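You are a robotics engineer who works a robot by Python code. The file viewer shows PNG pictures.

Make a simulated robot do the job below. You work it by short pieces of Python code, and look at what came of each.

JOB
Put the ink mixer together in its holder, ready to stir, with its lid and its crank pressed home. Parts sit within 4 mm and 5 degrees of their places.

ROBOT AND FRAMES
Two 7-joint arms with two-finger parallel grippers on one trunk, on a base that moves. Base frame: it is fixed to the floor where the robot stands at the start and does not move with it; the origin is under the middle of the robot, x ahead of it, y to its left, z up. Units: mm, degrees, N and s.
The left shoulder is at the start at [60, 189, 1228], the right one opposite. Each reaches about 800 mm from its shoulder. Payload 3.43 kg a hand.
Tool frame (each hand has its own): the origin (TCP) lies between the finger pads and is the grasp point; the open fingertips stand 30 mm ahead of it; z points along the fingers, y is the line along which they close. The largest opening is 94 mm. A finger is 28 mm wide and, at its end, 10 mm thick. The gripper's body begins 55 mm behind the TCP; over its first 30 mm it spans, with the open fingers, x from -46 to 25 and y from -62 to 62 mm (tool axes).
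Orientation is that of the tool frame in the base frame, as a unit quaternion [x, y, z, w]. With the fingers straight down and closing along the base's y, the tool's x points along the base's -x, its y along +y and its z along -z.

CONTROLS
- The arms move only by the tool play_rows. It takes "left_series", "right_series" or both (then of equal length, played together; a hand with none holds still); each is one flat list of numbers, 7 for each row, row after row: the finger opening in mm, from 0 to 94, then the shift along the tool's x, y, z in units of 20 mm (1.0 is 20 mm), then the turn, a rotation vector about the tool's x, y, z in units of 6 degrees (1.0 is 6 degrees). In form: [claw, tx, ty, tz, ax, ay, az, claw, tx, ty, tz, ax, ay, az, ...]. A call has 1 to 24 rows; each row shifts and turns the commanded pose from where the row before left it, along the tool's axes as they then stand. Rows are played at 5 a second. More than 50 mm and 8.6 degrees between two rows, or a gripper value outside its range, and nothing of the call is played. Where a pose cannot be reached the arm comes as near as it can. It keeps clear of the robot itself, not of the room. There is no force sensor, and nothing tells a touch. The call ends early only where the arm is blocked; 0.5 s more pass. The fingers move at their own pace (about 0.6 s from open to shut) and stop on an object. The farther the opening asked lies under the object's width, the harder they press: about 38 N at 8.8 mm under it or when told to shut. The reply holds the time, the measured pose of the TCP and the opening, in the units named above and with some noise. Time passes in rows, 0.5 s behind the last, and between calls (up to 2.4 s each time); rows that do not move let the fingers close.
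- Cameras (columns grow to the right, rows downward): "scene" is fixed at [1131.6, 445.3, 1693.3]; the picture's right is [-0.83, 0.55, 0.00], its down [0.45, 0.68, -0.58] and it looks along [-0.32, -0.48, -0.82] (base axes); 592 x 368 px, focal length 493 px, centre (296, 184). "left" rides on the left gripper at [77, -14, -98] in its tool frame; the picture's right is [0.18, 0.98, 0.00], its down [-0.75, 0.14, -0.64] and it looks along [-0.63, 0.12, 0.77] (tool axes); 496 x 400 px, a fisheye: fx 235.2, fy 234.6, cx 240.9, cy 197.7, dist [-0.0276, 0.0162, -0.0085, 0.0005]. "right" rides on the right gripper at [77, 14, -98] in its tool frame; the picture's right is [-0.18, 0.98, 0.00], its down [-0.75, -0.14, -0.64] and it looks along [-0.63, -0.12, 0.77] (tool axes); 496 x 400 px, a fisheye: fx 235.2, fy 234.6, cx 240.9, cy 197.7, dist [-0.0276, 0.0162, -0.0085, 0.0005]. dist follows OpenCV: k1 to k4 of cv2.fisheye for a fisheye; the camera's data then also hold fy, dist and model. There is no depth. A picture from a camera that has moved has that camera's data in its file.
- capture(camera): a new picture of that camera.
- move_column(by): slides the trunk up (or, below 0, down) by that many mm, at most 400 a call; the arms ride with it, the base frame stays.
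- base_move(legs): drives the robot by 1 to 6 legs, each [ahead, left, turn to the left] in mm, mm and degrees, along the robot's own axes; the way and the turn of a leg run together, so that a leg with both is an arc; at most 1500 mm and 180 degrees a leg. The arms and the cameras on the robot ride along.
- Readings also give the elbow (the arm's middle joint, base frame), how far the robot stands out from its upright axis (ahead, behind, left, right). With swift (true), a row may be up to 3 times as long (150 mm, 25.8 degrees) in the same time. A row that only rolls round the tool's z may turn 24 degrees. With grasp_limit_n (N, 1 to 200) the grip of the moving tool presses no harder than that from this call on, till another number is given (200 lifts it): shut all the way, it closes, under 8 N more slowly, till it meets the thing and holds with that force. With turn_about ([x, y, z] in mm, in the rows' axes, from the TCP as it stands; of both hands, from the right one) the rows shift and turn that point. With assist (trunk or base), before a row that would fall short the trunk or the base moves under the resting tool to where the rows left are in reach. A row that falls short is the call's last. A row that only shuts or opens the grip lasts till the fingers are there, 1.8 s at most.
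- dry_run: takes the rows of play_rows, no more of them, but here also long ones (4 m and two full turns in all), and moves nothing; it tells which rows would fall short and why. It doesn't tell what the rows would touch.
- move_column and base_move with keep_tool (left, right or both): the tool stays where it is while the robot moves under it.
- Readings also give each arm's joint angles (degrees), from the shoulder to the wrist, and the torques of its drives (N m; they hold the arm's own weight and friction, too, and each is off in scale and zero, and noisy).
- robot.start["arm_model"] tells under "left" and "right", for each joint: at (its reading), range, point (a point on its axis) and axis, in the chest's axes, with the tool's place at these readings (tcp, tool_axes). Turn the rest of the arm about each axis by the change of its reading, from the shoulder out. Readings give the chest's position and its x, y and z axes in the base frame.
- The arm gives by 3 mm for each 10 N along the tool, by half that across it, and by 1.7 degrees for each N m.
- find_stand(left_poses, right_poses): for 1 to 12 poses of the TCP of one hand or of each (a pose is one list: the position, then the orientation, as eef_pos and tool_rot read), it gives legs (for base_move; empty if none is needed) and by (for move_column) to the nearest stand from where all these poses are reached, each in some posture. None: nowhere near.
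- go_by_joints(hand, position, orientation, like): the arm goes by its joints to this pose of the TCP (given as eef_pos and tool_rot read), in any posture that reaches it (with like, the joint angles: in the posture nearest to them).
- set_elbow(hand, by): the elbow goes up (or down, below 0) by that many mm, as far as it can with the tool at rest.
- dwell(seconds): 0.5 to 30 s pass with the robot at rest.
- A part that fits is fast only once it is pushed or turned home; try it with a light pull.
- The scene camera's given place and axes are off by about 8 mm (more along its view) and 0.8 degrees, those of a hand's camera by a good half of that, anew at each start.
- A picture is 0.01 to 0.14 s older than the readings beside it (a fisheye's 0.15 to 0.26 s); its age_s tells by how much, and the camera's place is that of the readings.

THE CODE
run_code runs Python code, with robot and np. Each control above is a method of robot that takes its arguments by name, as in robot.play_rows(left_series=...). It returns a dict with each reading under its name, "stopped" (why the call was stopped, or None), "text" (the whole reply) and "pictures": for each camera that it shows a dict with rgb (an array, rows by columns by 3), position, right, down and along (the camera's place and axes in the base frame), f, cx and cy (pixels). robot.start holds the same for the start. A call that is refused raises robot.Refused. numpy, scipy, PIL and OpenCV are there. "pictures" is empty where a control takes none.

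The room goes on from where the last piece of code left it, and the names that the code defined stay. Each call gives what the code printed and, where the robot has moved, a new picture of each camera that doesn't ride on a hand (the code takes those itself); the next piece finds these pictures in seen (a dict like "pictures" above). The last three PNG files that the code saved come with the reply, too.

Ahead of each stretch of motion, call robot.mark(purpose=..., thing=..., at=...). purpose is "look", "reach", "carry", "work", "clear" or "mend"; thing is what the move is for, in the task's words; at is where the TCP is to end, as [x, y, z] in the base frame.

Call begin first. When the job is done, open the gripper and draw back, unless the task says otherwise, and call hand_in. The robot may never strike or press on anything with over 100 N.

Request:
begin()

```text
The code runs in /workdir/runs/start0.
time: 0.0
left_eef_pos: [393.3, 130.3, 1100.4]
left_tool_rot: [0.0, 1.0, 0.0, 0.001]
left_gripper_width: 94.0
left_joint angles: [-9.8, 15.4, 13.1, 115.3, 0.0, 36.1, 9.8]
left_joint torques: [-0.15, -9.17, -7.51, -3.46, 0.03, 0.06, -0.13]
left_elbow: [205.3, 163.3, 1504.9]
right_eef_pos: [330.3, -117.7, 1001.3]
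right_tool_rot: [0.0, 1.0, 0.0, -0.001]
right_gripper_width: 93.8
right_joint angles: [-14.9, 17.9, 28.1, 121.9, 0.0, 12.1, 14.9]
right_joint torques: [-0.18, -9.32, -7.6, -1.98, -0.05, 0.07, -0.06]
right_elbow: [238.5, -142.4, 1461.9]
trunk travel left (down, up): [-800.0, 190.0]
robot x, y, heading: [2.4, 0.5, -0.1]
stands out: [441.0, 230.0, 265.0, 269.0]
chest position: [0.9, 0.8, 1228.2]
chest axes: [[1.0, 0.0, -0.0013], [0.0, 1.0, -0.0001], [0.0013, 0.0001, 1.0]]
at 0 s; pictures: scene
```

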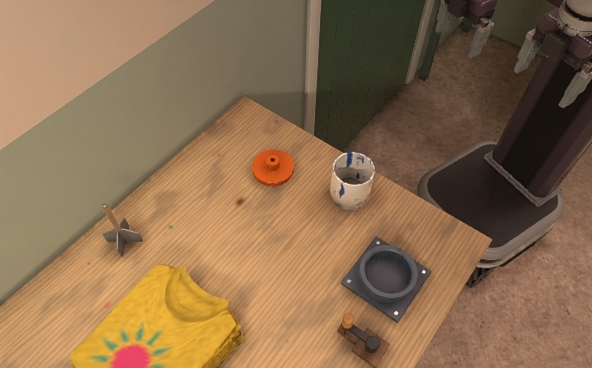

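```python
import numpy as np, cv2, json
from PIL import Image
print(robot.start.keys())
print({k:v for k,v in robot.start.items() if k not in('pictures','text')})
P={}
for c in ['scene','left','right']:
    r=robot.capture(camera=c)
    p=r['pictures'][c]; P[c]=p
    print(c,{k:v for k,v in p.items() if k!='rgb'})
    Image.fromarray(p['rgb']).resize((p['rgb'].shape[1]*3,p['rgb'].shape[0]*3),Image.LANCZOS).save(c+'0.png')
```

```text
dict_keys(['stopped', 'text', 'time', 'left_eef_pos', 'left_tool_rot', 'left_gripper_width', 'left_joint angles', 'left_joint torques', 'left_elbow', 'right_eef_pos', 'right_tool_rot', 'right_gripper_width', 'right_joint angles', 'right_joint torques', 'right_elbow', 'trunk travel left (down, up)', 'robot x, y, heading', 'stands out', 'chest position', 'chest axes', 'pictures', 'arm_model'])
{'stopped': None, 'time': 0.0, 'left_eef_pos': [393.3, 130.3, 1100.4], 'left_tool_rot': [0.0, 1.0, 0.0, 0.001], 'left_gripper_width': 94.0, 'left_joint angles': [-9.8, 15.4, 13.1, 115.3, 0.0, 36.1, 9.8], 'left_joint torques': [-0.15, -9.17, -7.51, -3.46, 0.03, 0.06, -0.13], 'left_elbow': [205.3, 163.3, 1504.9], 'right_eef_pos': [330.3, -117.7, 1001.3], 'right_tool_rot': [0.0, 1.0, 0.0, -0.001], 'right_gripper_width': 93.8, 'right_joint angles': [-14.9, 17.9, 28.1, 121.9, 0.0, 12.1, 14.9], 'right_joint torques': [-0.18, -9.32, -7.6, -1.98, -0.05, 0.07, -0.06], 'right_elbow': [238.5, -142.4, 1461.9], 'trunk travel left (down, up)': [-800.0, 190.0], 'robot x, y, heading': [2.4, 0.5, -0.1], 'stands out': [441.0, 230.0, 265.0, 269.0], 'chest position': [0.9, 0.8, 1228.2], 'chest axes': [[1.0, 0.0, -0.0013], [0.0, 1.0, -0.0001], [0.0013, 0.0001, 1.0]], 'arm_model': {'left': {'at': [-9.82, 15.37, 13.15, 115.33, -0.01, 36.12, 9.82], 'range': [[-129.0, 129.0], [-18.0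, 155.0], [-26.0, 95.0], [2.0, 147.0], [-164.0, 164.0], [-115.0, 55.0], [-172.0, 172.0]], 'point': [[58.5, 188.7, -99.5], [58.4, 188.7, 0.5], [99.7, 181.6, 153.6], [204.2, 163.4, 276.7], [282.2, 149.9, 227.4], [389.3, 131.4, 79.0], [389.4, 131.4, 9.0]], 'axis': [[-0.0013, -0.0001, 1.0], [0.1706, 0.9853, 0.0003], [0.1706, 0.9853, 0.0003], [0.1706, 0.9853, 0.0003], [-0.5822, 0.1006, 0.8068], [0.1707, 0.9853, 0.0004], [-0.0018, -0.0001, 1.0]], 'slides': [False, False, False, False, False, False, False], 'tcp': [389.6, 131.4, -126.0], 'tool_axes': [[-1.0, 0.0001, -0.0018], [0.0001, 1.0, 0.0001], [0.0018, 0.0001, -1.0]]}, 'right': {'at': [-14.86, 17.95, 28.07, 121.92, -0.02, 12.05, 14.88], 'range': [[-129.0, 129.0], [-18.0, 155.0], [-26.0, 95.0], [2.0, 147.0], [-164.0, 164.0], [-115.0, 55.0], [-172.0, 172.0]], 'point': [[58.5, -188.9, -99.5], [58.4, -188.9, 0.5], [105.5, -176.4, 151.6], [239.0, -140.9, 237.0], [289.4, -127.6, 159.7], [326.8, -117.7, -20.1], [326.9, -117.7, -90.1]], 'axis': [[0.0013, 0.0001, -1.0], [-0.2565, 0.9666, -0.0003], [-0.2565, 0.9666, -0.0003], [-0.2565, 0.9666, -0.0003], [0.2033, 0.0537, -0.9776], [-0.2568, 0.9665, -0.0004], [0.0015, 0.0, -1.0]], 'slides': [False, False, False, False, False, False, False], 'tcp': [327.1, -117.7, -225.1], 'tool_axes': [[-1.0, 0.0, -0.0015], [0.0, 1.0, 0.0], [0.0015, 0.0, -1.0]]}}}
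scene {'position': array([1131.6,  445.3, 1693.3]), 'right': array([-0.8346,  0.5509,  0.    ]), 'down': array([ 0.4497,  0.6814, -0.5775]), 'along': array([-0.3181, -0.482 , -0.8164]), 'f': 493.3, 'cx': 296.0, 'cy': 184.0, 'age_s': 0.055}
left {'position': array([ 315.1,  116.5, 1198.2]), 'right': array([-1.841e-01,  9.829e-01,  3.000e-04]), 'down': array([0.7543, 0.1411, 0.6412]), 'along': array([ 0.6303,  0.1183, -0.7674]), 'f': 235.2, 'cx': 240.9, 'cy': 197.7, 'fy': 234.6, 'dist': array([-0.0276,  0.0162, -0.0085,  0.0005]), 'model': 'fisheye', 'age_s': 0.248}
right {'position': array([ 252.6, -103.9, 1100.4]), 'right': array([ 1.831e-01,  9.831e-01, -3.000e-04]), 'down': array([ 0.755 , -0.1405,  0.6405]), 'along': array([ 0.6296, -0.1175, -0.768 ]), 'f': 235.2, 'cx': 240.9, 'cy': 197.7, 'fy': 234.6, 'dist': array([-0.0276,  0.0162, -0.0085,  0.0005]), 'model': 'fisheye', 'age_s': 0.218}
at 0 s; pictures: scene0.png, left0.png, right0.png
```

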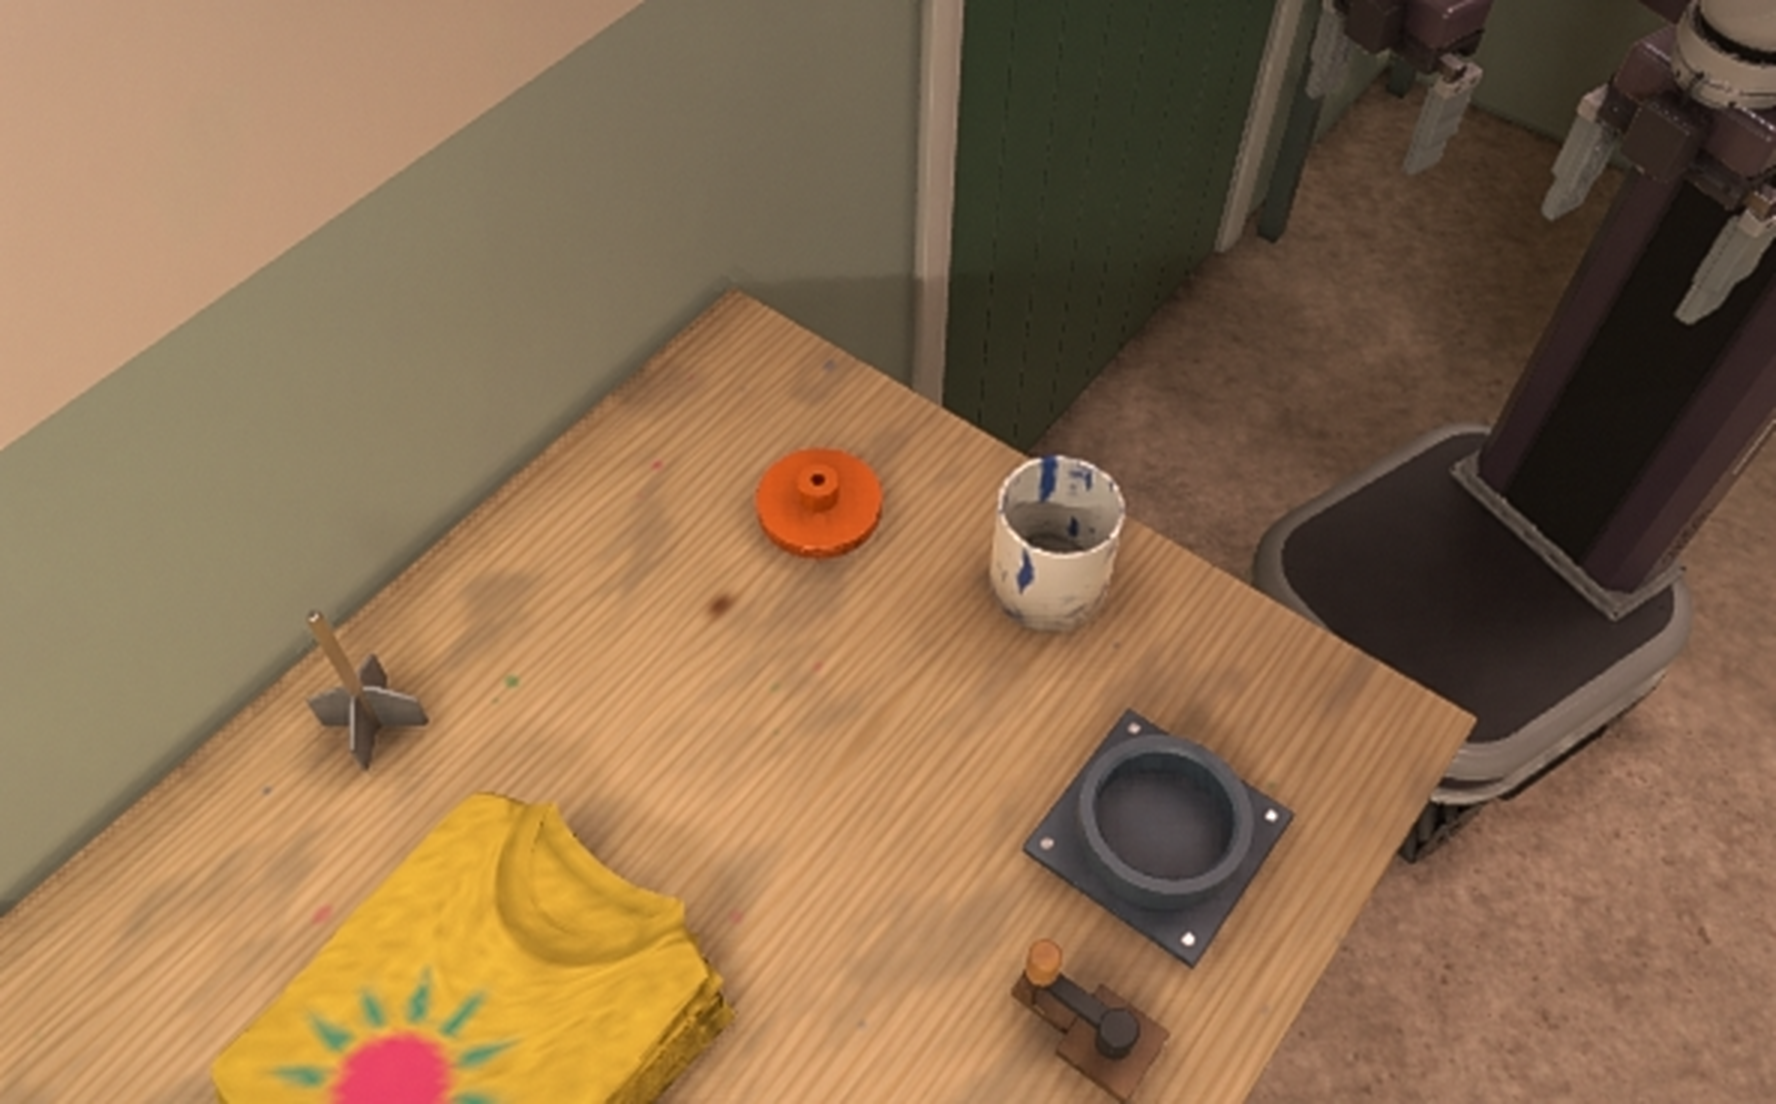

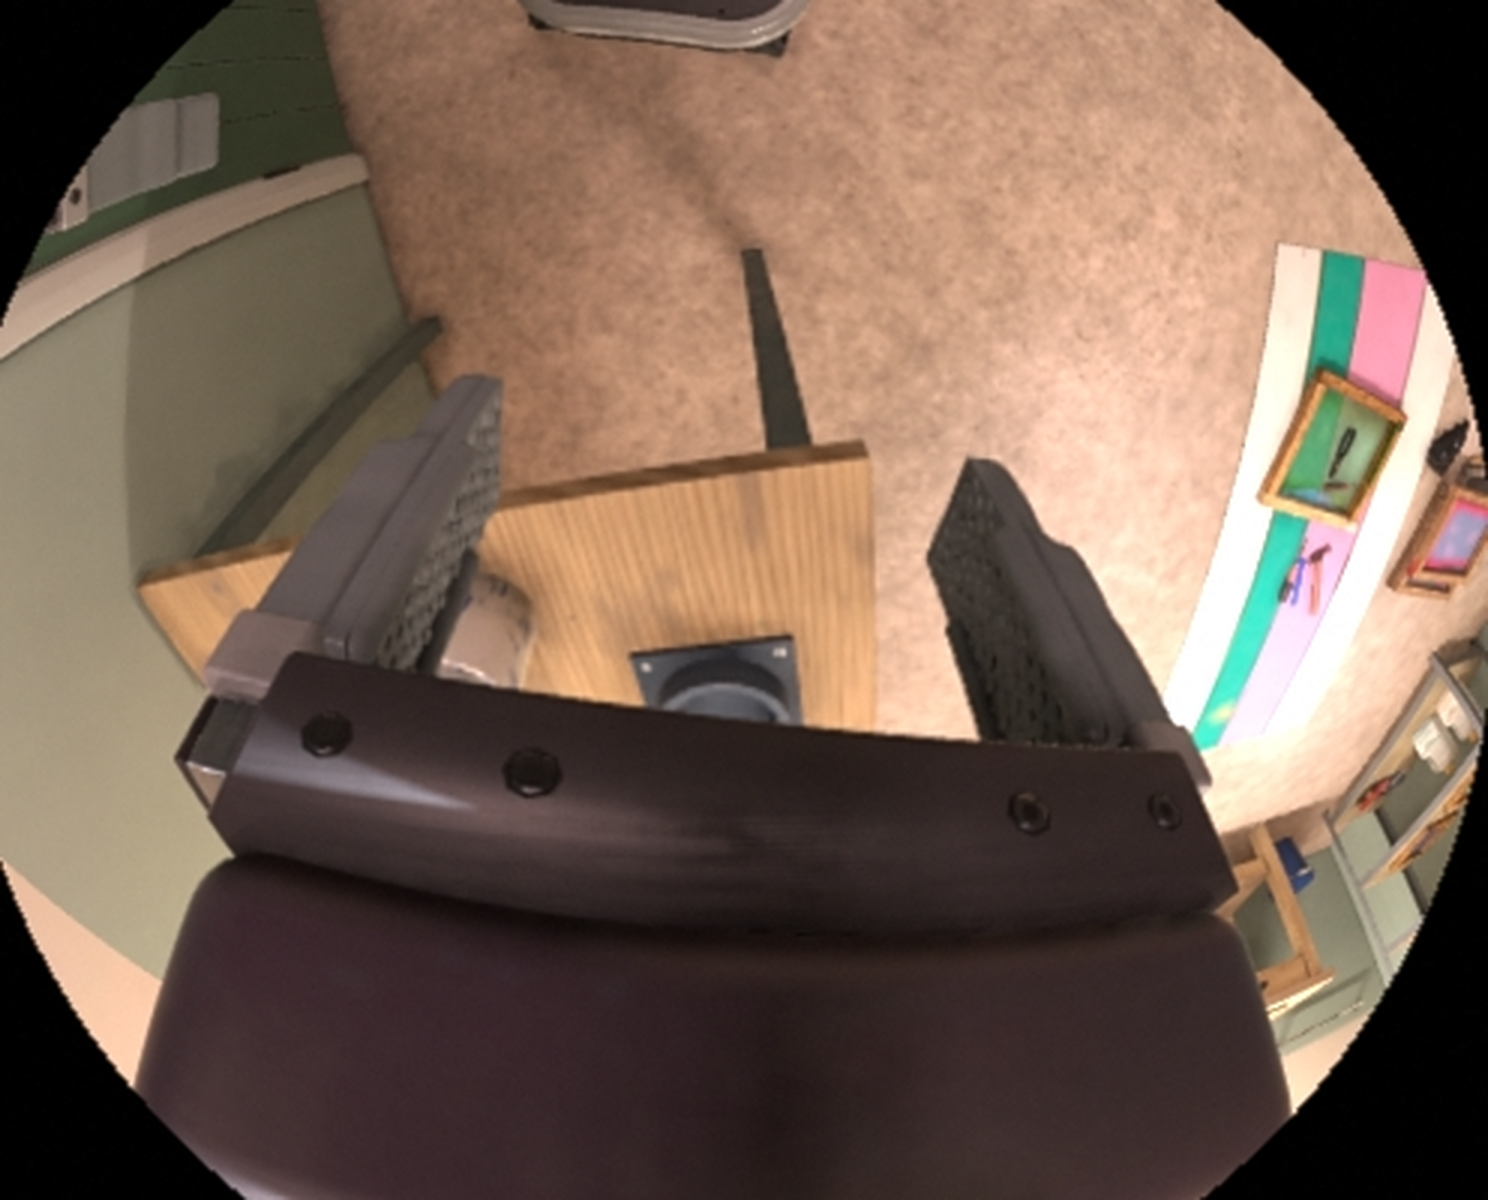

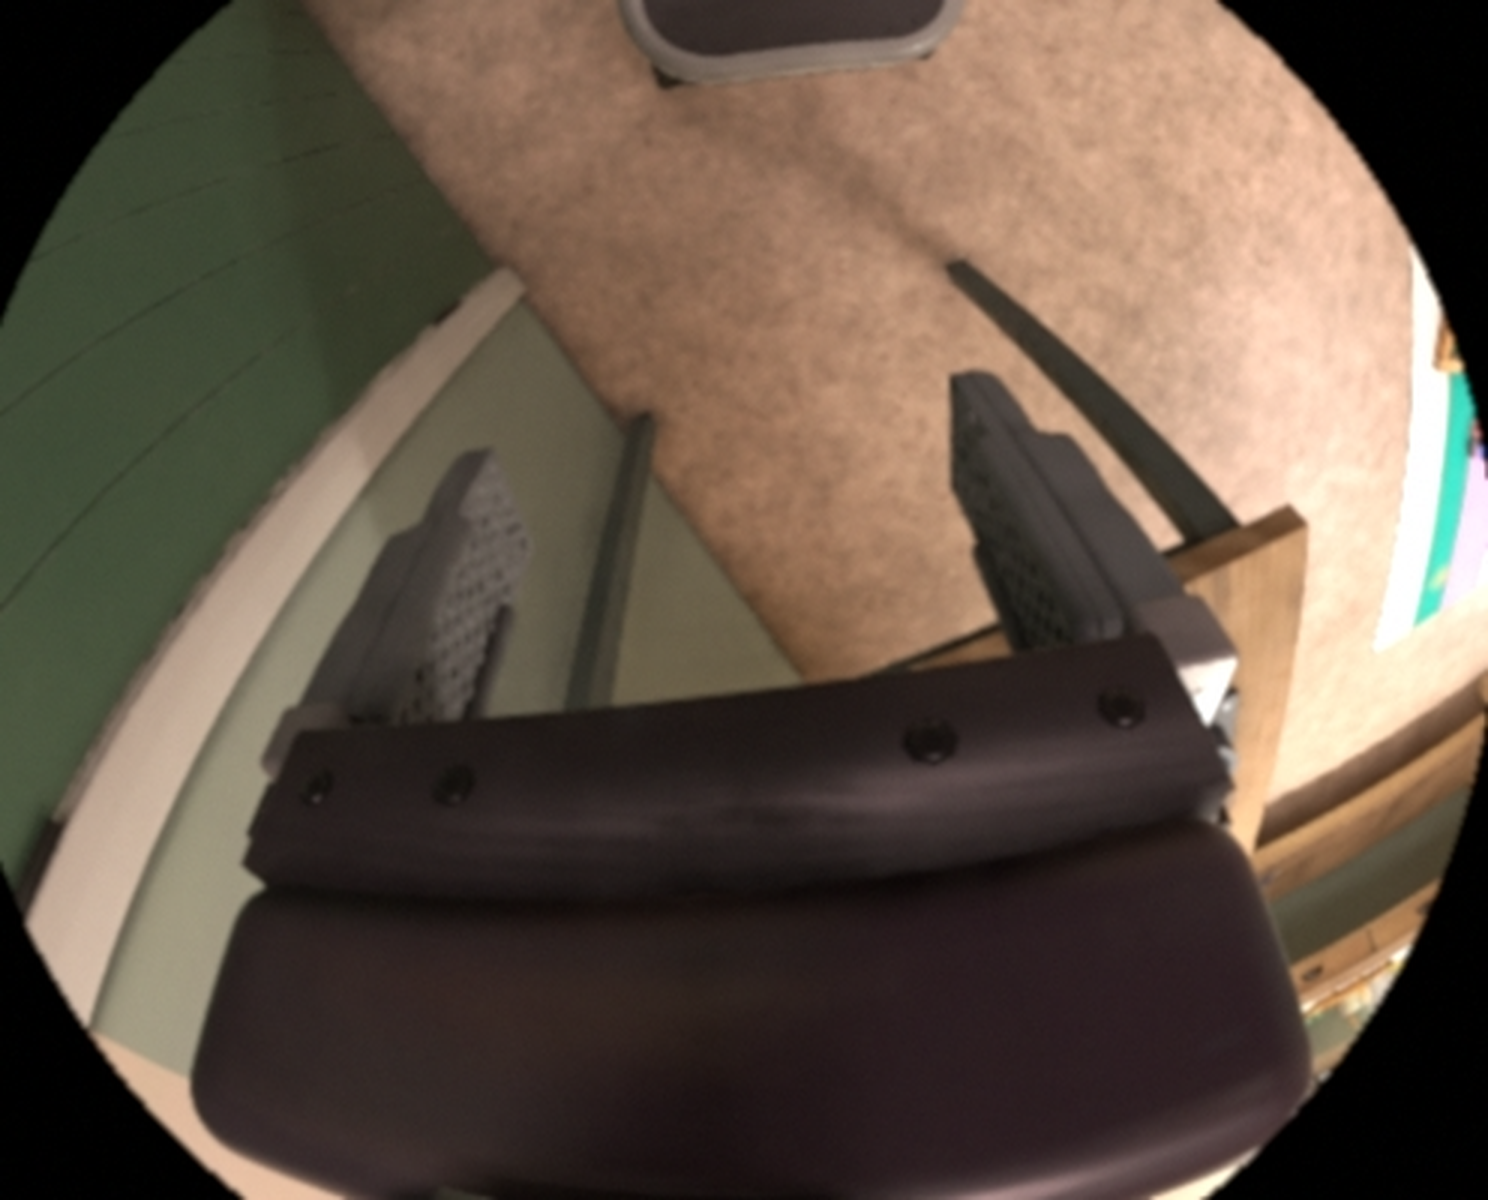

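```python
from scipy.spatial.transform import Rotation as Rot
from scipy.optimize import least_squares
np.set_printoptions(precision=2,suppress=True,linewidth=150)
def Rcam(p):
    M=np.array([p['right'],p['down'],p['along']],float).T
    U,S,Vt=np.linalg.svd(M); return U@Vt
def ray(p,u,v):
    if p.get('model')=='fisheye':
        x=(u-p['cx'])/p['f']; y=(v-p['cy'])/p['fy']; td=np.hypot(x,y); t=td; k=p['dist']
        for i in range(20):
            t=td/(1+k[0]*t**2+k[1]*t**4+k[2]*t**6+k[3]*t**8)
        d=np.array([x/td*np.sin(t),y/td*np.sin(t),np.cos(t)])
    else:
        d=np.array([(u-p['cx'])/p['f'],(v-p['cy'])/p['f'],1]); d/=np.linalg.norm(d)
    return np.array(p['position'],float),Rcam(p)@d
def proj(p,X):
    X=np.atleast_2d(X).astype(float); c=(X-p['position'])@Rcam(p)
    if p.get('model')=='fisheye':
        r=np.hypot(c[:,0],c[:,1]); t=np.arctan2(r,c[:,2]); k=p['dist']
        td=t*(1+k[0]*t**2+k[1]*t**4+k[2]*t**6+k[3]*t**8)
        return np.c_[p['cx']+p['f']*td*c[:,0]/r,p['cy']+p['fy']*td*c[:,1]/r]
    return np.c_[p['cx']+p['f']*c[:,0]/c[:,2],p['cy']+p['f']*c[:,1]/c[:,2]]
def onz(p,u,v,z):
    o,d=ray(p,u,v); return o+d*(z-o[2])/d[2]
def tri(obs):
    A=np.zeros((3,3));b=np.zeros(3);rs=[]
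    for p,u,v in obs:
        o,d=ray(p,u,v);M=np.eye(3)-np.outer(d,d);A+=M;b+=M@o;rs.append((o,M))
    X=np.linalg.solve(A,b); return X,[float(np.linalg.norm(M@(X-o))) for o,M in rs]
def s3(u,v): return ((u+.5)/3-.5,(v+.5)/3-.5)
print(tri([(P['scene'],*s3(1475,718)),(P['left'],*s3(870,458)),(P['right'],*s3(1306,526))]))
print(tri([(P['scene'],*s3(735,290)),(P['left'],*s3(138,587))]))
print(tri([(P['scene'],*s3(1133,728)),(P['left'],*s3(646,667))]))
print(tri([(P['scene'],*s3(1271,816)),(P['left'],*s3(779,652))]))
def avg(c,n=8):
    ims=[]
    for i in range(n):
        p=robot.capture(camera=c)['pictures'][c]; ims.append(p)
    q=dict(p); q['rgb']=np.mean([i['rgb'].astype(float) for i in ims],0)
    for k in ['position','right','down','along']: q[k]=np.mean([i[k] for i in ims],0)
    return q
def crop(p,u0,v0,u1,v1,s=8,gain=1,gamma=1):
    im=np.asarray(p['rgb'],np.float32)[v0:v1,u0:u1]
    im=cv2.resize(im,None,fx=s,fy=s,interpolation=cv2.INTER_CUBIC)
    im=np.clip(im*gain,0,255); im=255*(im/255)**gamma
    return np.ascontiguousarray(im.astype(np.uint8))
def save(im,n): Image.fromarray(im).save(n)
S0=avg('scene',10)
save(crop(S0,240,135,390,220,10),'a.png')
save(crop(S0,325,228,445,368,9,gamma=0.75),'b.png')
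save(crop(S0,90,190,160,265,14),'c.png')
```

```text
(array([517.17, 253.65, 791.86]), [1.8036718443120188, 1.9001028311595134, 2.230156819448833])
(array([ 739.76, -387.26,  797.56]), [2.8376425914875454, 2.837642591487653])
(array([726.5 , 131.23, 802.57]), [1.330395692632479, 1.3303956926325007])
(array([691.55, 232.36, 801.32]), [0.7156979440447362, 0.715697944044728])
at 0 s; pictures: a.png, b.png, c.png
```

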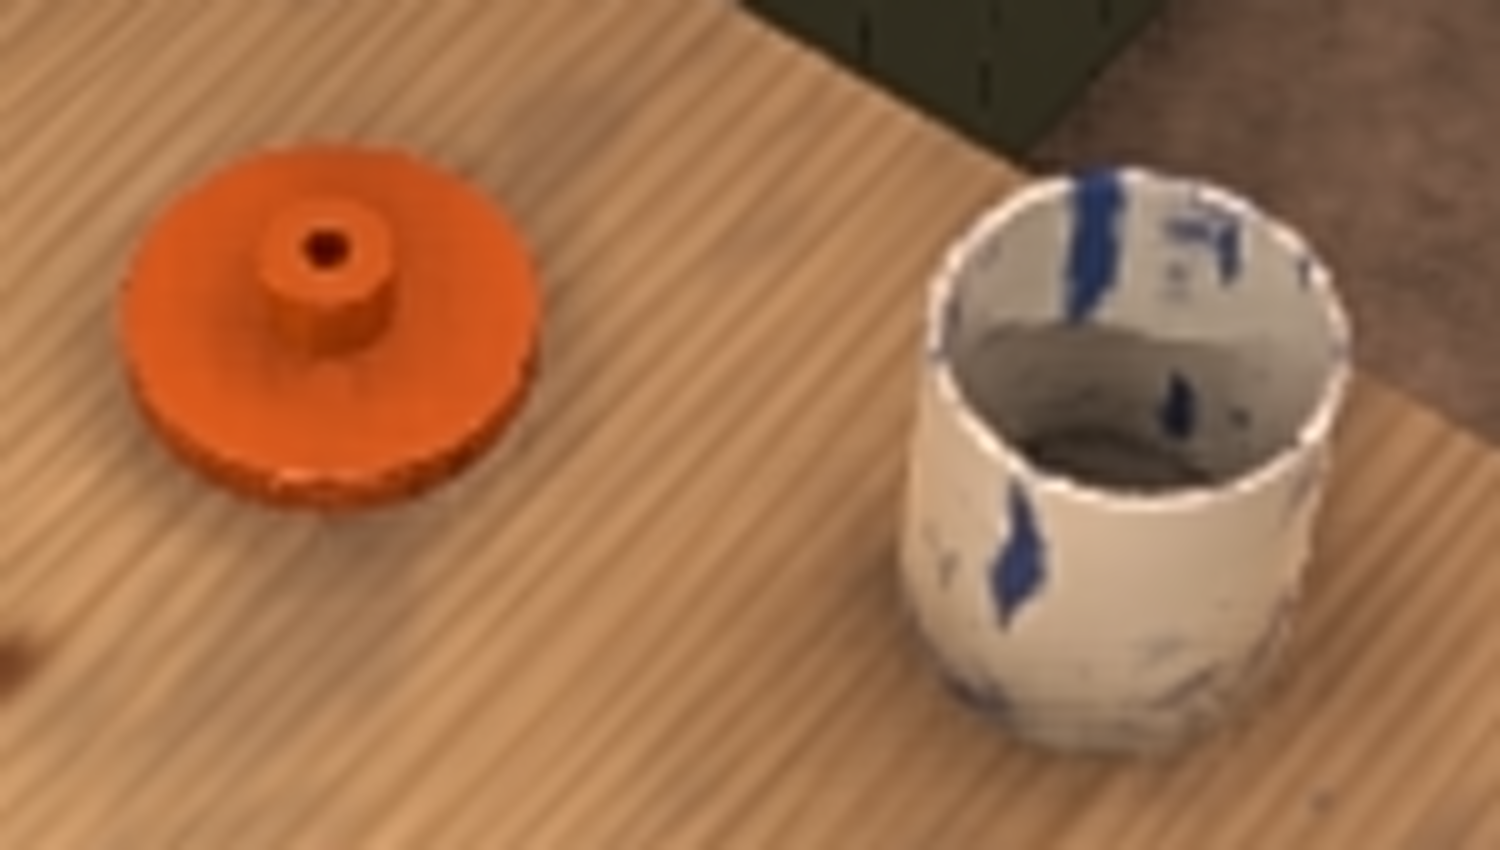

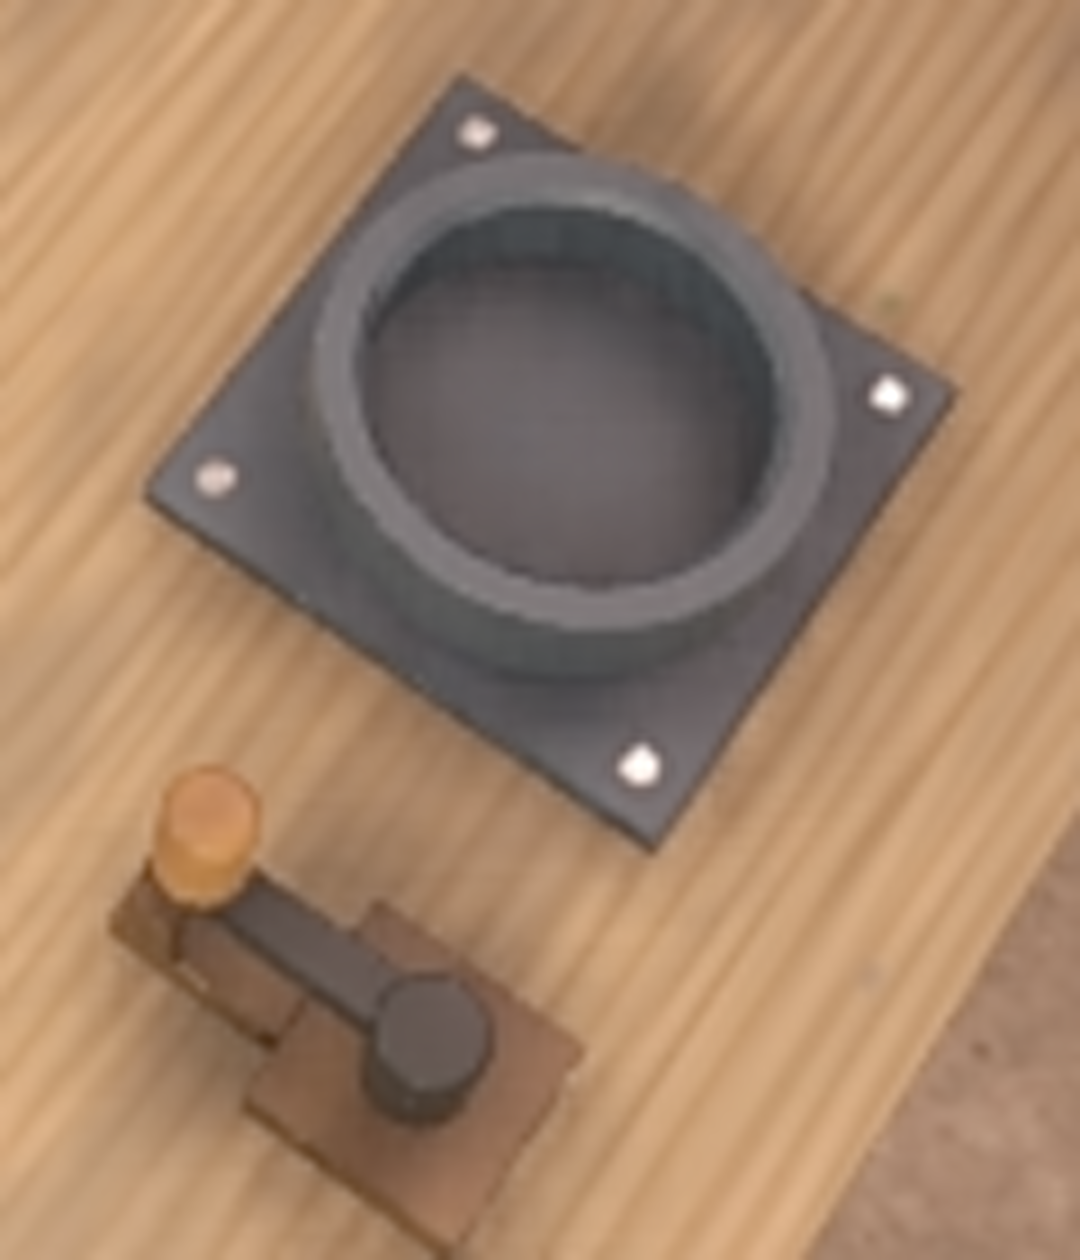

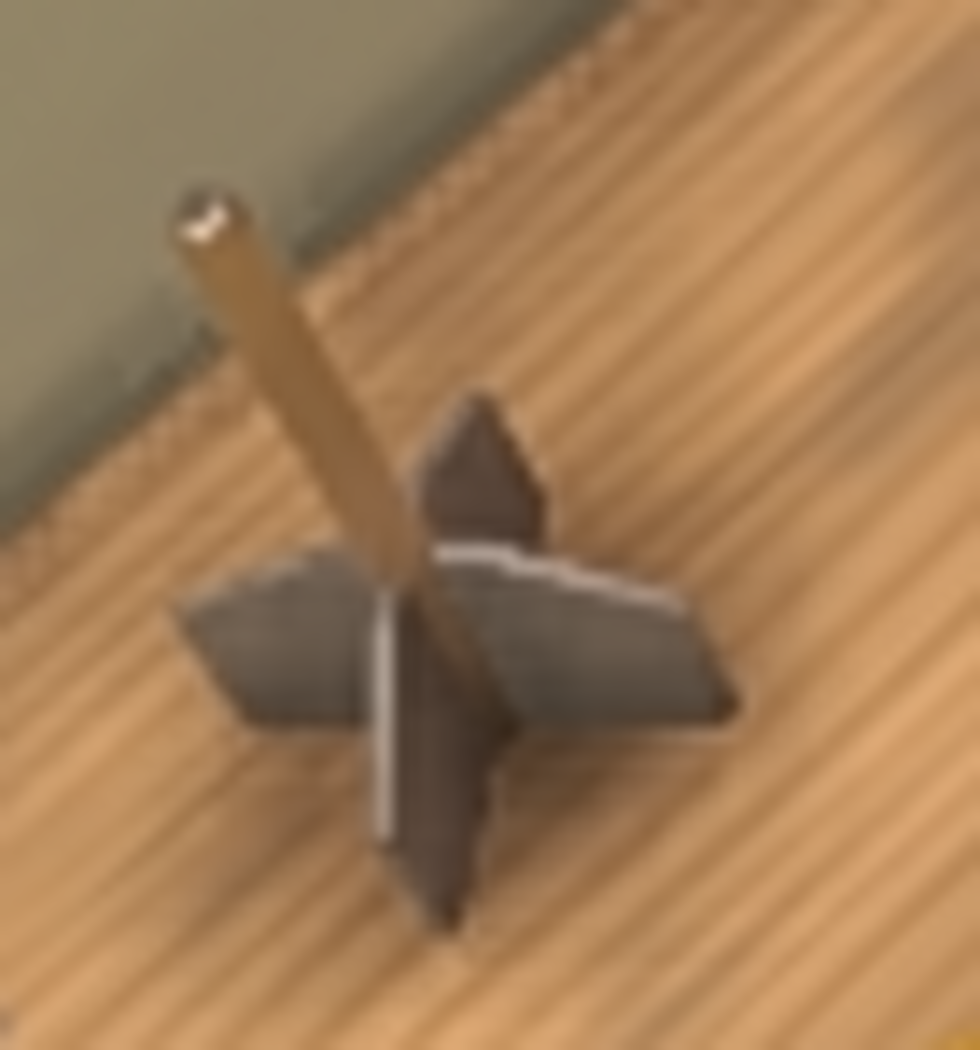

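```python
ZT=795
def cp(u,v,u0,v0,s): return (u0+(u+.5)/s-.5, v0+(v+.5)/s-.5)
A=lambda u,v:cp(u,v,240,135,10); B=lambda u,v:cp(u,v,325,228,9); C=lambda u,v:cp(u,v,90,190,14)
def circfit(p,pts,z):
    X=np.array([onz(p,*q,z)[:2] for q in pts])
    M=np.c_[2*X,np.ones(len(X))]; s=np.linalg.lstsq(M,(X**2).sum(1),rcond=None)[0]
    r=np.sqrt(s[2]+s[0]**2+s[1]**2); return s[:2],r,np.std(np.linalg.norm(X-s[:2],axis=1))
print('table',[onz(S0,*s3(*q),ZT) for q in [(1475,718),(735,290),(1250,1100),(0,918)]])
for z in (870,880,890,900):
    print('cup rim',z,circfit(S0,[A(*q) for q in [(928,320),(1120,168),(1352,350),(1170,508),(1000,462),(1290,240),(990,212),(1310,450)]],z))
print('cup foot front',onz(S0,*A(1110,757),ZT))
for z in (805,810):
  print('lid',z,circfit(S0,[A(*q) for q in [(122,310),(330,142),(540,310),(330,480),(180,190),(480,195),(180,430),(480,432)]],z))
for z in (825,830,835): print('lid hub',z,circfit(S0,[A(*q) for q in [(260,248),(325,196),(393,248),(325,304)]],z),circfit(S0,[A(*q) for q in [(303,248),(326,228),(349,248),(326,268)]],z))
scr=[onz(S0,*B(*q),802) for q in [(477,132),(888,394),(640,765),(215,477)]]; print('screws',scr,np.mean(scr,0))
for z in (820,825,830):
  print('holder in',z,circfit(S0,[B(*q) for q in [(358,370),(550,200),(780,410),(600,587),(420,520),(710,265),(410,245),(735,540)]],z),circfit(S0,[B(*q) for q in [(313,360),(550,152),(836,420),(600,632)]],z))
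print('paddle feet',[onz(S0,*C(*q),ZT) for q in [(250,722),(738,715),(450,935),(545,505)]])
print('stand',[onz(S0,*B(*q),ZT+6) for q in [(380,903),(585,1052),(450,1250),(243,1100),(110,922)]])
for z in (820,830,840): print('hub',z,onz(S0,*B(435,1030),z),circfit(S0,[B(*q) for q in [(376,1030),(435,972),(493,1035),(437,1090)]],z))
for z in (850,860): print('knob',z,onz(S0,*B(212,812),z))
for z in (900,920,930,940): print('shaft top',z,onz(S0,*C(205,212),z))
```

```text
table [array([521.25, 253.68, 795.  ]), array([ 739.96, -385.82,  795.  ]), array([821.53, 361.77, 795.  ]), array([1407.19, -158.83,  795.  ])]
cup rim 870 (array([688.51,  -8.57]), np.float64(44.209992817883816), np.float64(0.7127156747761986))
cup rim 880 (array([693.9 ,  -3.06]), np.float64(43.67300760207017), np.float64(0.7040588586122071))
cup rim 890 (array([699.28,   2.46]), np.float64(43.136022386256776), np.float64(0.6954020424481709))
cup rim 900 (array([704.66,   7.97]), np.float64(42.59903717033743), np.float64(0.6867452262560234))
cup foot front [721.78  37.25 795.  ]
lid 805 (array([ 801.18, -151.83]), np.float64(47.9411912977457), np.float64(0.8153097746013155))
lid 810 (array([ 803.04, -148.47]), np.float64(47.671343322410095), np.float64(0.8107206168021864))
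lid hub 825 (array([ 800.73, -152.58]), np.float64(15.099798235430244), np.float64(0.22849583915149826)) (array([ 800.57, -153.02]), np.float64(5.416147109161349), np.float64(0.268829207947603))
lid hub 830 (array([ 802.64, -149.14]), np.float64(15.012847882811325), np.float64(0.22718007363751008)) (array([ 802.47, -149.58]), np.float64(5.384958884394531), np.float64(0.2672811876323192))
lid hub 835 (array([ 804.54, -145.69]), np.float64(14.925897530189426), np.float64(0.22586430812359945)) (array([ 804.38, -146.13]), np.float64(5.353770659649757), np.float64(0.2657331673170534))
screws [array([725.51, 132.44, 802.  ]), array([691.36, 232.54, 802.  ]), array([790.95, 267.28, 802.  ]), array([825.86, 167.15, 802.  ])] [758.42 199.85 802.  ]
holder in 820 (array([756.73, 198.27]), np.float64(45.46801463258779), np.float64(0.5828163947277083)) (array([754.93, 197.9 ]), np.float64(55.88611832974459), np.float64(0.1568646109297235))
holder in 825 (array([758.88, 199.69]), np.float64(45.20769163571902), np.float64(0.5794795322822369)) (array([757.09, 199.32]), np.float64(55.56614742439167), np.float64(0.15596649681695623))
holder in 830 (array([761.03, 201.1 ]), np.float64(44.94736863884789), np.float64(0.5761426698367339)) (array([759.24, 200.73]), np.float64(55.246176519033334), np.float64(0.15506838270423434))
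paddle feet [array([1185.55, -178.87,  795.  ]), array([1125.1 , -140.37,  795.  ]), array([1174.22, -129.68,  795.  ]), array([1134.99, -189.76,  795.  ])]
stand [array([853.73, 260.29, 801.  ]), array([838.26, 306.78, 801.  ]), array([884.96, 322.06, 801.  ]), array([901.14, 276.67, 801.  ]), array([902.04, 233.11, 801.  ])]
hub 820 [866.34 290.17 820.  ] (array([866.49, 290.17]), np.float64(11.534288711673145), np.float64(0.07269622565517628))
hub 830 [869.38 291.94 830.  ] (array([869.53, 291.94]), np.float64(11.40221166239021), np.float64(0.07186379435261506))
hub 840 [872.41 293.72 840.  ] (array([872.56, 293.72]), np.float64(11.270134613132814), np.float64(0.07103136304998149))
knob 850 [885.18 238.15 850.  ]
knob 860 [888.1  240.61 860.  ]
shaft top 900 [1155.45 -184.75  900.  ]
shaft top 920 [1154.85 -168.86  920.  ]
shaft top 930 [1154.55 -160.92  930.  ]
shaft top 940 [1154.25 -152.98  940.  ]
at 0 s; pictures: none, as the robot has not moved
```

```python
ea=np.array([np.cos(np.radians(18.9)),np.sin(np.radians(18.9)),0]); eb=np.array([ea[1],-ea[0],0]); T0=np.array([520,254,0])
def ab(X): X=np.array(X,float); return np.array([(X-T0)@ea,(X-T0)@eb,X[2]])
def xy(a,b,z): return T0+a*ea+b*eb+np.array([0,0,z])
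L,R=P['left'],P['right']
print('leg1 foot',ab(onz(L,*s3(752,250),0)),ab(onz(R,*s3(955,264),0)))
print('leg2 foot',ab(onz(L,*s3(437,322),0)),ab(onz(R,*s3(645,413),0)))
print('leg1 top', ab(tri([(L,*s3(768,448)),(R,*s3(1187,540))])[0]))
print('wall foot',[ab(onz(L,*s3(*q),0)) for q in [(400,290),(370,190),(325,30)]],[ab(onz(R,*s3(*q),0)) for q in [(800,675),(600,385),(520,285),(320,20)]],ab(onz(S0,*s3(1030,450),0)))
print('base wheel corners',tri([(L,*s3(782,56)),(R,*s3(928,58))]),tri([(L,*s3(537,28)),(R,*s3(660,88))]))
for z in (0,50,100,150,200):
    print(z,'front',onz(L,*s3(660,42),z),onz(R,*s3(800,72),z),'scene',onz(S0,*s3(1255,575),z),onz(S0,*s3(1445,795),z),onz(S0,*s3(1412,862),z),'col',onz(S0,*s3(1452,470),z),onz(S0,*s3(1620,618),z))
def Rdown(yaw,tilt=0):
    # fingers down; yaw = heading of tool -x; tilt leans the fingers forward
    return Rot.from_euler('z',yaw,degrees=True)*Rot.from_euler('y',-tilt,degrees=True)*Rot.from_quat([0,1,0,0])
def pose(X,Rr): return list(map(float,X))+list(map(float,Rr.as_quat()))
for tilt in (0,30,45):
  r=robot.find_stand(left_poses=[pose([700,3,885],Rdown(0)),pose([758,200,900],Rdown(19)),pose([869,292,845],Rdown(19)),pose([758,200,1020],Rdown(19))],
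   right_poses=[pose([1155,-160,925],Rdown(15,tilt)),pose([1100,-140,1050],Rdown(15,tilt)),pose([758,200,1050],Rdown(60,tilt)),pose([758,200,925],Rdown(60,tilt)),pose([802,-150,840],Rdown(19))])
  print(tilt,r['text'])
```

```text
leg1 foot [13.82 52.18  0.  ] [12.18 43.16  0.  ]
leg2 foot [ 32.03 633.59   0.  ] [ 11.36 621.81   0.  ]
leg1 top [ 15.3   70.91 734.03]
wall foot [array([-48.91, 686.85,   0.  ]), array([-252.3,  687.5,    0. ]), array([-587.51,  698.58,    0.  ])] [array([723.74, 670.55,   0.  ]), array([-73.17, 658.83,   0.  ]), array([-294.68,  669.77,    0.  ]), array([-902.85,  676.97,    0.  ])] [-581.69  698.33    0.  ]
base wheel corners (array([208.85, 184.05,  87.52]), [3.363065265937174, 3.363065265937182]) (array([ 207.22, -183.61,   70.22]), [5.13854532869713, 5.138545328697117])
0 front [214.17  -2.88   0.  ] [209.35  15.68   0.  ] scene [  68.72 -243.56    0.  ] [ 93.99 141.15   0.  ] [193.37 183.19   0.  ] col [-295.69 -225.6     0.  ] [-297.88   83.3     0.  ]
50 front [218.38   2.1   50.  ] [211.32  10.25  50.  ] scene [ 100.11 -223.22   50.  ] [124.63 150.13  50.  ] [221.07 190.93  50.  ] col [-253.55 -205.79   50.  ] [-255.67   93.99   50.  ]
100 front [222.59   7.08 100.  ] [213.28   4.81 100.  ] scene [ 131.49 -202.88  100.  ] [155.26 159.12 100.  ] [248.78 198.67 100.  ] col [-211.4  -185.98  100.  ] [-213.46  104.68  100.  ]
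150 front [226.8   12.06 150.  ] [215.25  -0.62 150.  ] scene [ 162.88 -182.54  150.  ] [185.9 168.1 150. ] [276.48 206.41 150.  ] col [-169.26 -166.17  150.  ] [-171.25  115.37  150.  ]
200 front [231.02  17.04 200.  ] [217.21  -6.05 200.  ] scene [ 194.26 -162.2   200.  ] [216.54 177.08 200.  ] [304.18 214.15 200.  ] col [-127.11 -146.36  200.  ] [-129.04  126.06  200.  ]
0 legs: None
by: None
30 legs: [[525.0, -150.0, 0.0], [0.0, 0.0, 15.0]]
by: 0.0
45 legs: [[525.0, -150.0, 0.0], [0.0, 0.0, 15.0]]
by: 0.0
at 0 s; pictures: scene
```

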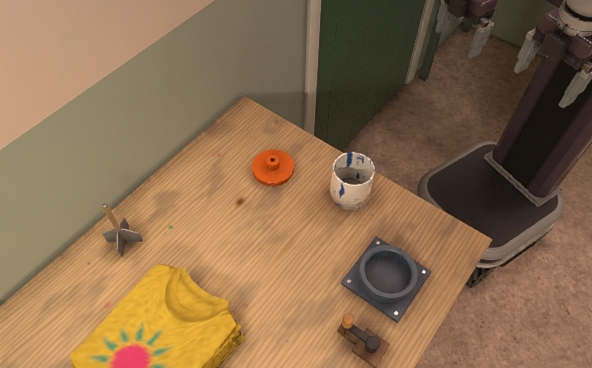

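```python
AM=robot.start['arm_model']
def fk(h,q,full=False):
    m=AM[h]; Rr=np.eye(3); t=np.zeros(3); pts=[]
    for i in range(7):
        pt=np.array(m['point'][i]); ax=np.array(m['axis'][i]); ax=ax/np.linalg.norm(ax)
        pts.append(Rr@pt+t)
        Ri=Rot.from_rotvec(ax*np.radians(q[i]-m['at'][i])).as_matrix()
        t=t+Rr@(pt-Ri@pt); Rr=Rr@Ri
    X=Rr@np.array(m['tcp'])+t; M=Rr@np.array(m['tool_axes']).T
    return (X,M,pts) if full else (X,M)
def ik(h,X,Rr,q0=None):
    m=AM[h]; rg=np.array(m['range']); q0=np.array(m['at'] if q0 is None else q0,float)
    q0=np.clip(q0,rg[:,0]+.1,rg[:,1]-.1)
    def f(q):
        Y,M=fk(h,q); return np.r_[Y-X,200*Rot.from_matrix(M@Rr.as_matrix().T).as_rotvec(),0.002*(q-q0)]
    s=least_squares(f,q0,bounds=(rg[:,0],rg[:,1])); return s.x,np.linalg.norm(s.fun[:6])
def test(sa,sb,hd,zc,lst):
    O=xy(sa,sb,zc); Rb=Rot.from_euler('z',hd,degrees=True)
    for n,h,X,Rr in lst:
        q,e=ik(h,Rb.inv().apply(np.array(X)-O),Rb.inv()*Rr)
        print('  ',n,h,q.round(0),round(e,1))
lst=[('cup','left',[700,3,885],Rdown(-20)),('cup+','left',[700,3,990],Rdown(-20)),('hold','left',[758,200,890],Rdown(19)),('crank','left',[869,292,835],Rdown(19)),('cr+','left',[758,200,1000],Rdown(19)),
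('pad','right',[1155,-160,925],Rdown(19)),('pad+','right',[1155,-160,990],Rdown(19)),('hold+','right',[758,200,1050],Rdown(60)),('hold','right',[758,200,925],Rdown(60)),('lid','right',[802,-150,835],Rdown(19)),('cupR','right',[700,3,885],Rdown(60))]
for sa,zc in [(-160,1228),(-130,1228),(-100,1228),(-130,1160)]:
    print(sa,zc); test(sa,340,18.9,zc,lst)
```

```text
-160 1228
   cup left [-37.  36.  40. 115.  -0. -11.  -1.] 0.0
   cup+ left [-37.  16.  31. 128.   1.   4.  -2.] 0.0
   hold left [  4.  42.  30. 107.   0.   2.  -4.] 0.0
   crank left [ 9. 69. 12. 75. -0. 24. -9.] 0.0
   cr+ left [  4.  24.  23. 117.  -0.  16.  -4.] 0.0
   pad right [  7.  86. -12.  50.  -0.  55.  -7.] 5.5
   pad+ right [  7.  76. -12.  59.  -0.  55.  -7.] 10.5
   hold+ right [-52.  49.   6.  72.   0.  52.  11.] 0.0
   hold right [-52.  64.   8.  67.   0.  40.  11.] 0.0
   lid right [-13.  46.  42. 106.  -0. -14.  13.] 0.0
   cupR right [-51.  43.  29. 109.  -5.  -1.  15.] 0.0
-130 1228
   cup left [-42.  34.  44. 117.  -0. -15.   3.] 0.0
   cup+ left [-42.  12.  36. 130.   2.   2.   1.] 0.0
   hold left [  5.  39.  34. 111.  -0.  -3.  -5.] 0.0
   crank left [ 10.  65.  16.  81.  -0.  18. -10.] 0.0
   cr+ left [  5.  20.  26. 123.  -0.  11.  -5.] 0.0
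   pad right [ 7. 73.  2. 55. -0. 49. -7.] 0.0
   pad+ right [ 7. 65.  3. 59. -0. 54. -7.] 0.0
   hold+ right [-55.  46.   8.  77.   0.  49.  14.] 0.0
   hold right [-55.  60.  11.  72.   0.  37.  14.] 0.0
   lid right [-15.  44.  46. 108.  -0. -19.  15.] 0.0
   cupR right [-55.  39.  35. 109.  -1.  -3.  16.] 0.0
-100 1228
   cup left [-48.  32.  48. 119.  -0. -18.   9.] 0.0
   cup+ left [-48.   5.  44. 130.   4.   1.   5.] 0.0
   hold left [  5.  36.  38. 114.   0.  -8.  -5.] 0.0
   crank left [ 11.  61.  20.  87.  -0.  12. -11.] 0.0
   cr+ left [  5.  16.  29. 128.  -0.   7.  -5.] 0.0
   pad right [ 8. 66.  7. 65. -0. 42. -8.] 0.0
   pad+ right [ 8. 57.  7. 69. -0. 47. -8.] 0.0
   hold+ right [-58.  42.  10.  82.   0.  46.  17.] 0.0
   hold right [-58.  57.  13.  77.   0.  33.  17.] 0.0
   lid right [-17.  43.  51. 110.  -0. -24.  17.] 0.0
   cupR right [-61.  37.  37. 111.  -1.  -6.  20.] 0.0
-130 1160
   cup left [-42.   8.  55. 117.   4.   1.  -1.] 0.0
   cup+ left [-42.   3.  23. 138.   0.  16.   3.] 0.0
   hold left [  5.  27.  30. 119.  -0.   5.  -5.] 0.0
   crank left [ 10.  53.  16.  89.  -0.  22. -10.] 0.0
   cr+ left [  5.  11.  19. 126.  -0.  24.  -5.] 0.0
   pad right [ 7. 64.  3. 59. -0. 54. -7.] 0.0
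   pad+ right [  7.  62. -12.  73.  -0.  55.  -7.] 9.0
   hold+ right [-55.  48. -12.  88.   0.  55.  14.] 4.6
   hold right [-55.  51.  10.  76.   0.  43.  14.] 0.0
   lid right [-15.  30.  44. 120.  -0. -13.  15.] 0.0
   cupR right [-55.  27.  32. 117.   1.   5.  14.] 0.0
at 0 s; pictures: none, as the robot has not moved
```

```python
def show(r):
    print({k:r[k] for k in ['stopped','time','left_eef_pos','left_gripper_width','right_eef_pos','right_gripper_width','robot x, y, heading','chest position'] if k in r})
tgt=xy(-310,340,0)[:2]; th=np.radians(18.9)
V=np.array([[np.sin(th),-(1-np.cos(th))],[1-np.cos(th),np.sin(th)]])/th
leg=np.linalg.solve(V,tgt-np.array([1,0.5])); print(tgt,leg)
robot.mark(purpose='reach',thing='mixer cup',at=[700,3,890])
r=robot.base_move(legs=[[float(leg[0]),float(leg[1]),18.9]]); show(r); last=r
print(ab([*r['robot x, y, heading'][:2],0]))
L1=avg('left',4);R1=avg('right',4)
save(crop(L1,0,0,496,300,3),'a.png');save(crop(R1,0,0,496,300,3),'b.png')
```

```text
[ 336.85 -168.08] [ 304.99 -222.44]
{'stopped': None, 'time': 3.0, 'left_eef_pos': [669.4, 72.5, 1099.7], 'left_gripper_width': 94.0, 'right_eef_pos': [689.2, -183.3, 1003.2], 'right_gripper_width': 93.8, 'robot x, y, heading': [339.4, -173.3, 18.1], 'chest position': [339.9, -174.3, 1226.8]}
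[-309.27  345.76    0.  ]
at 3 s; pictures: scene, a.png, b.png
```

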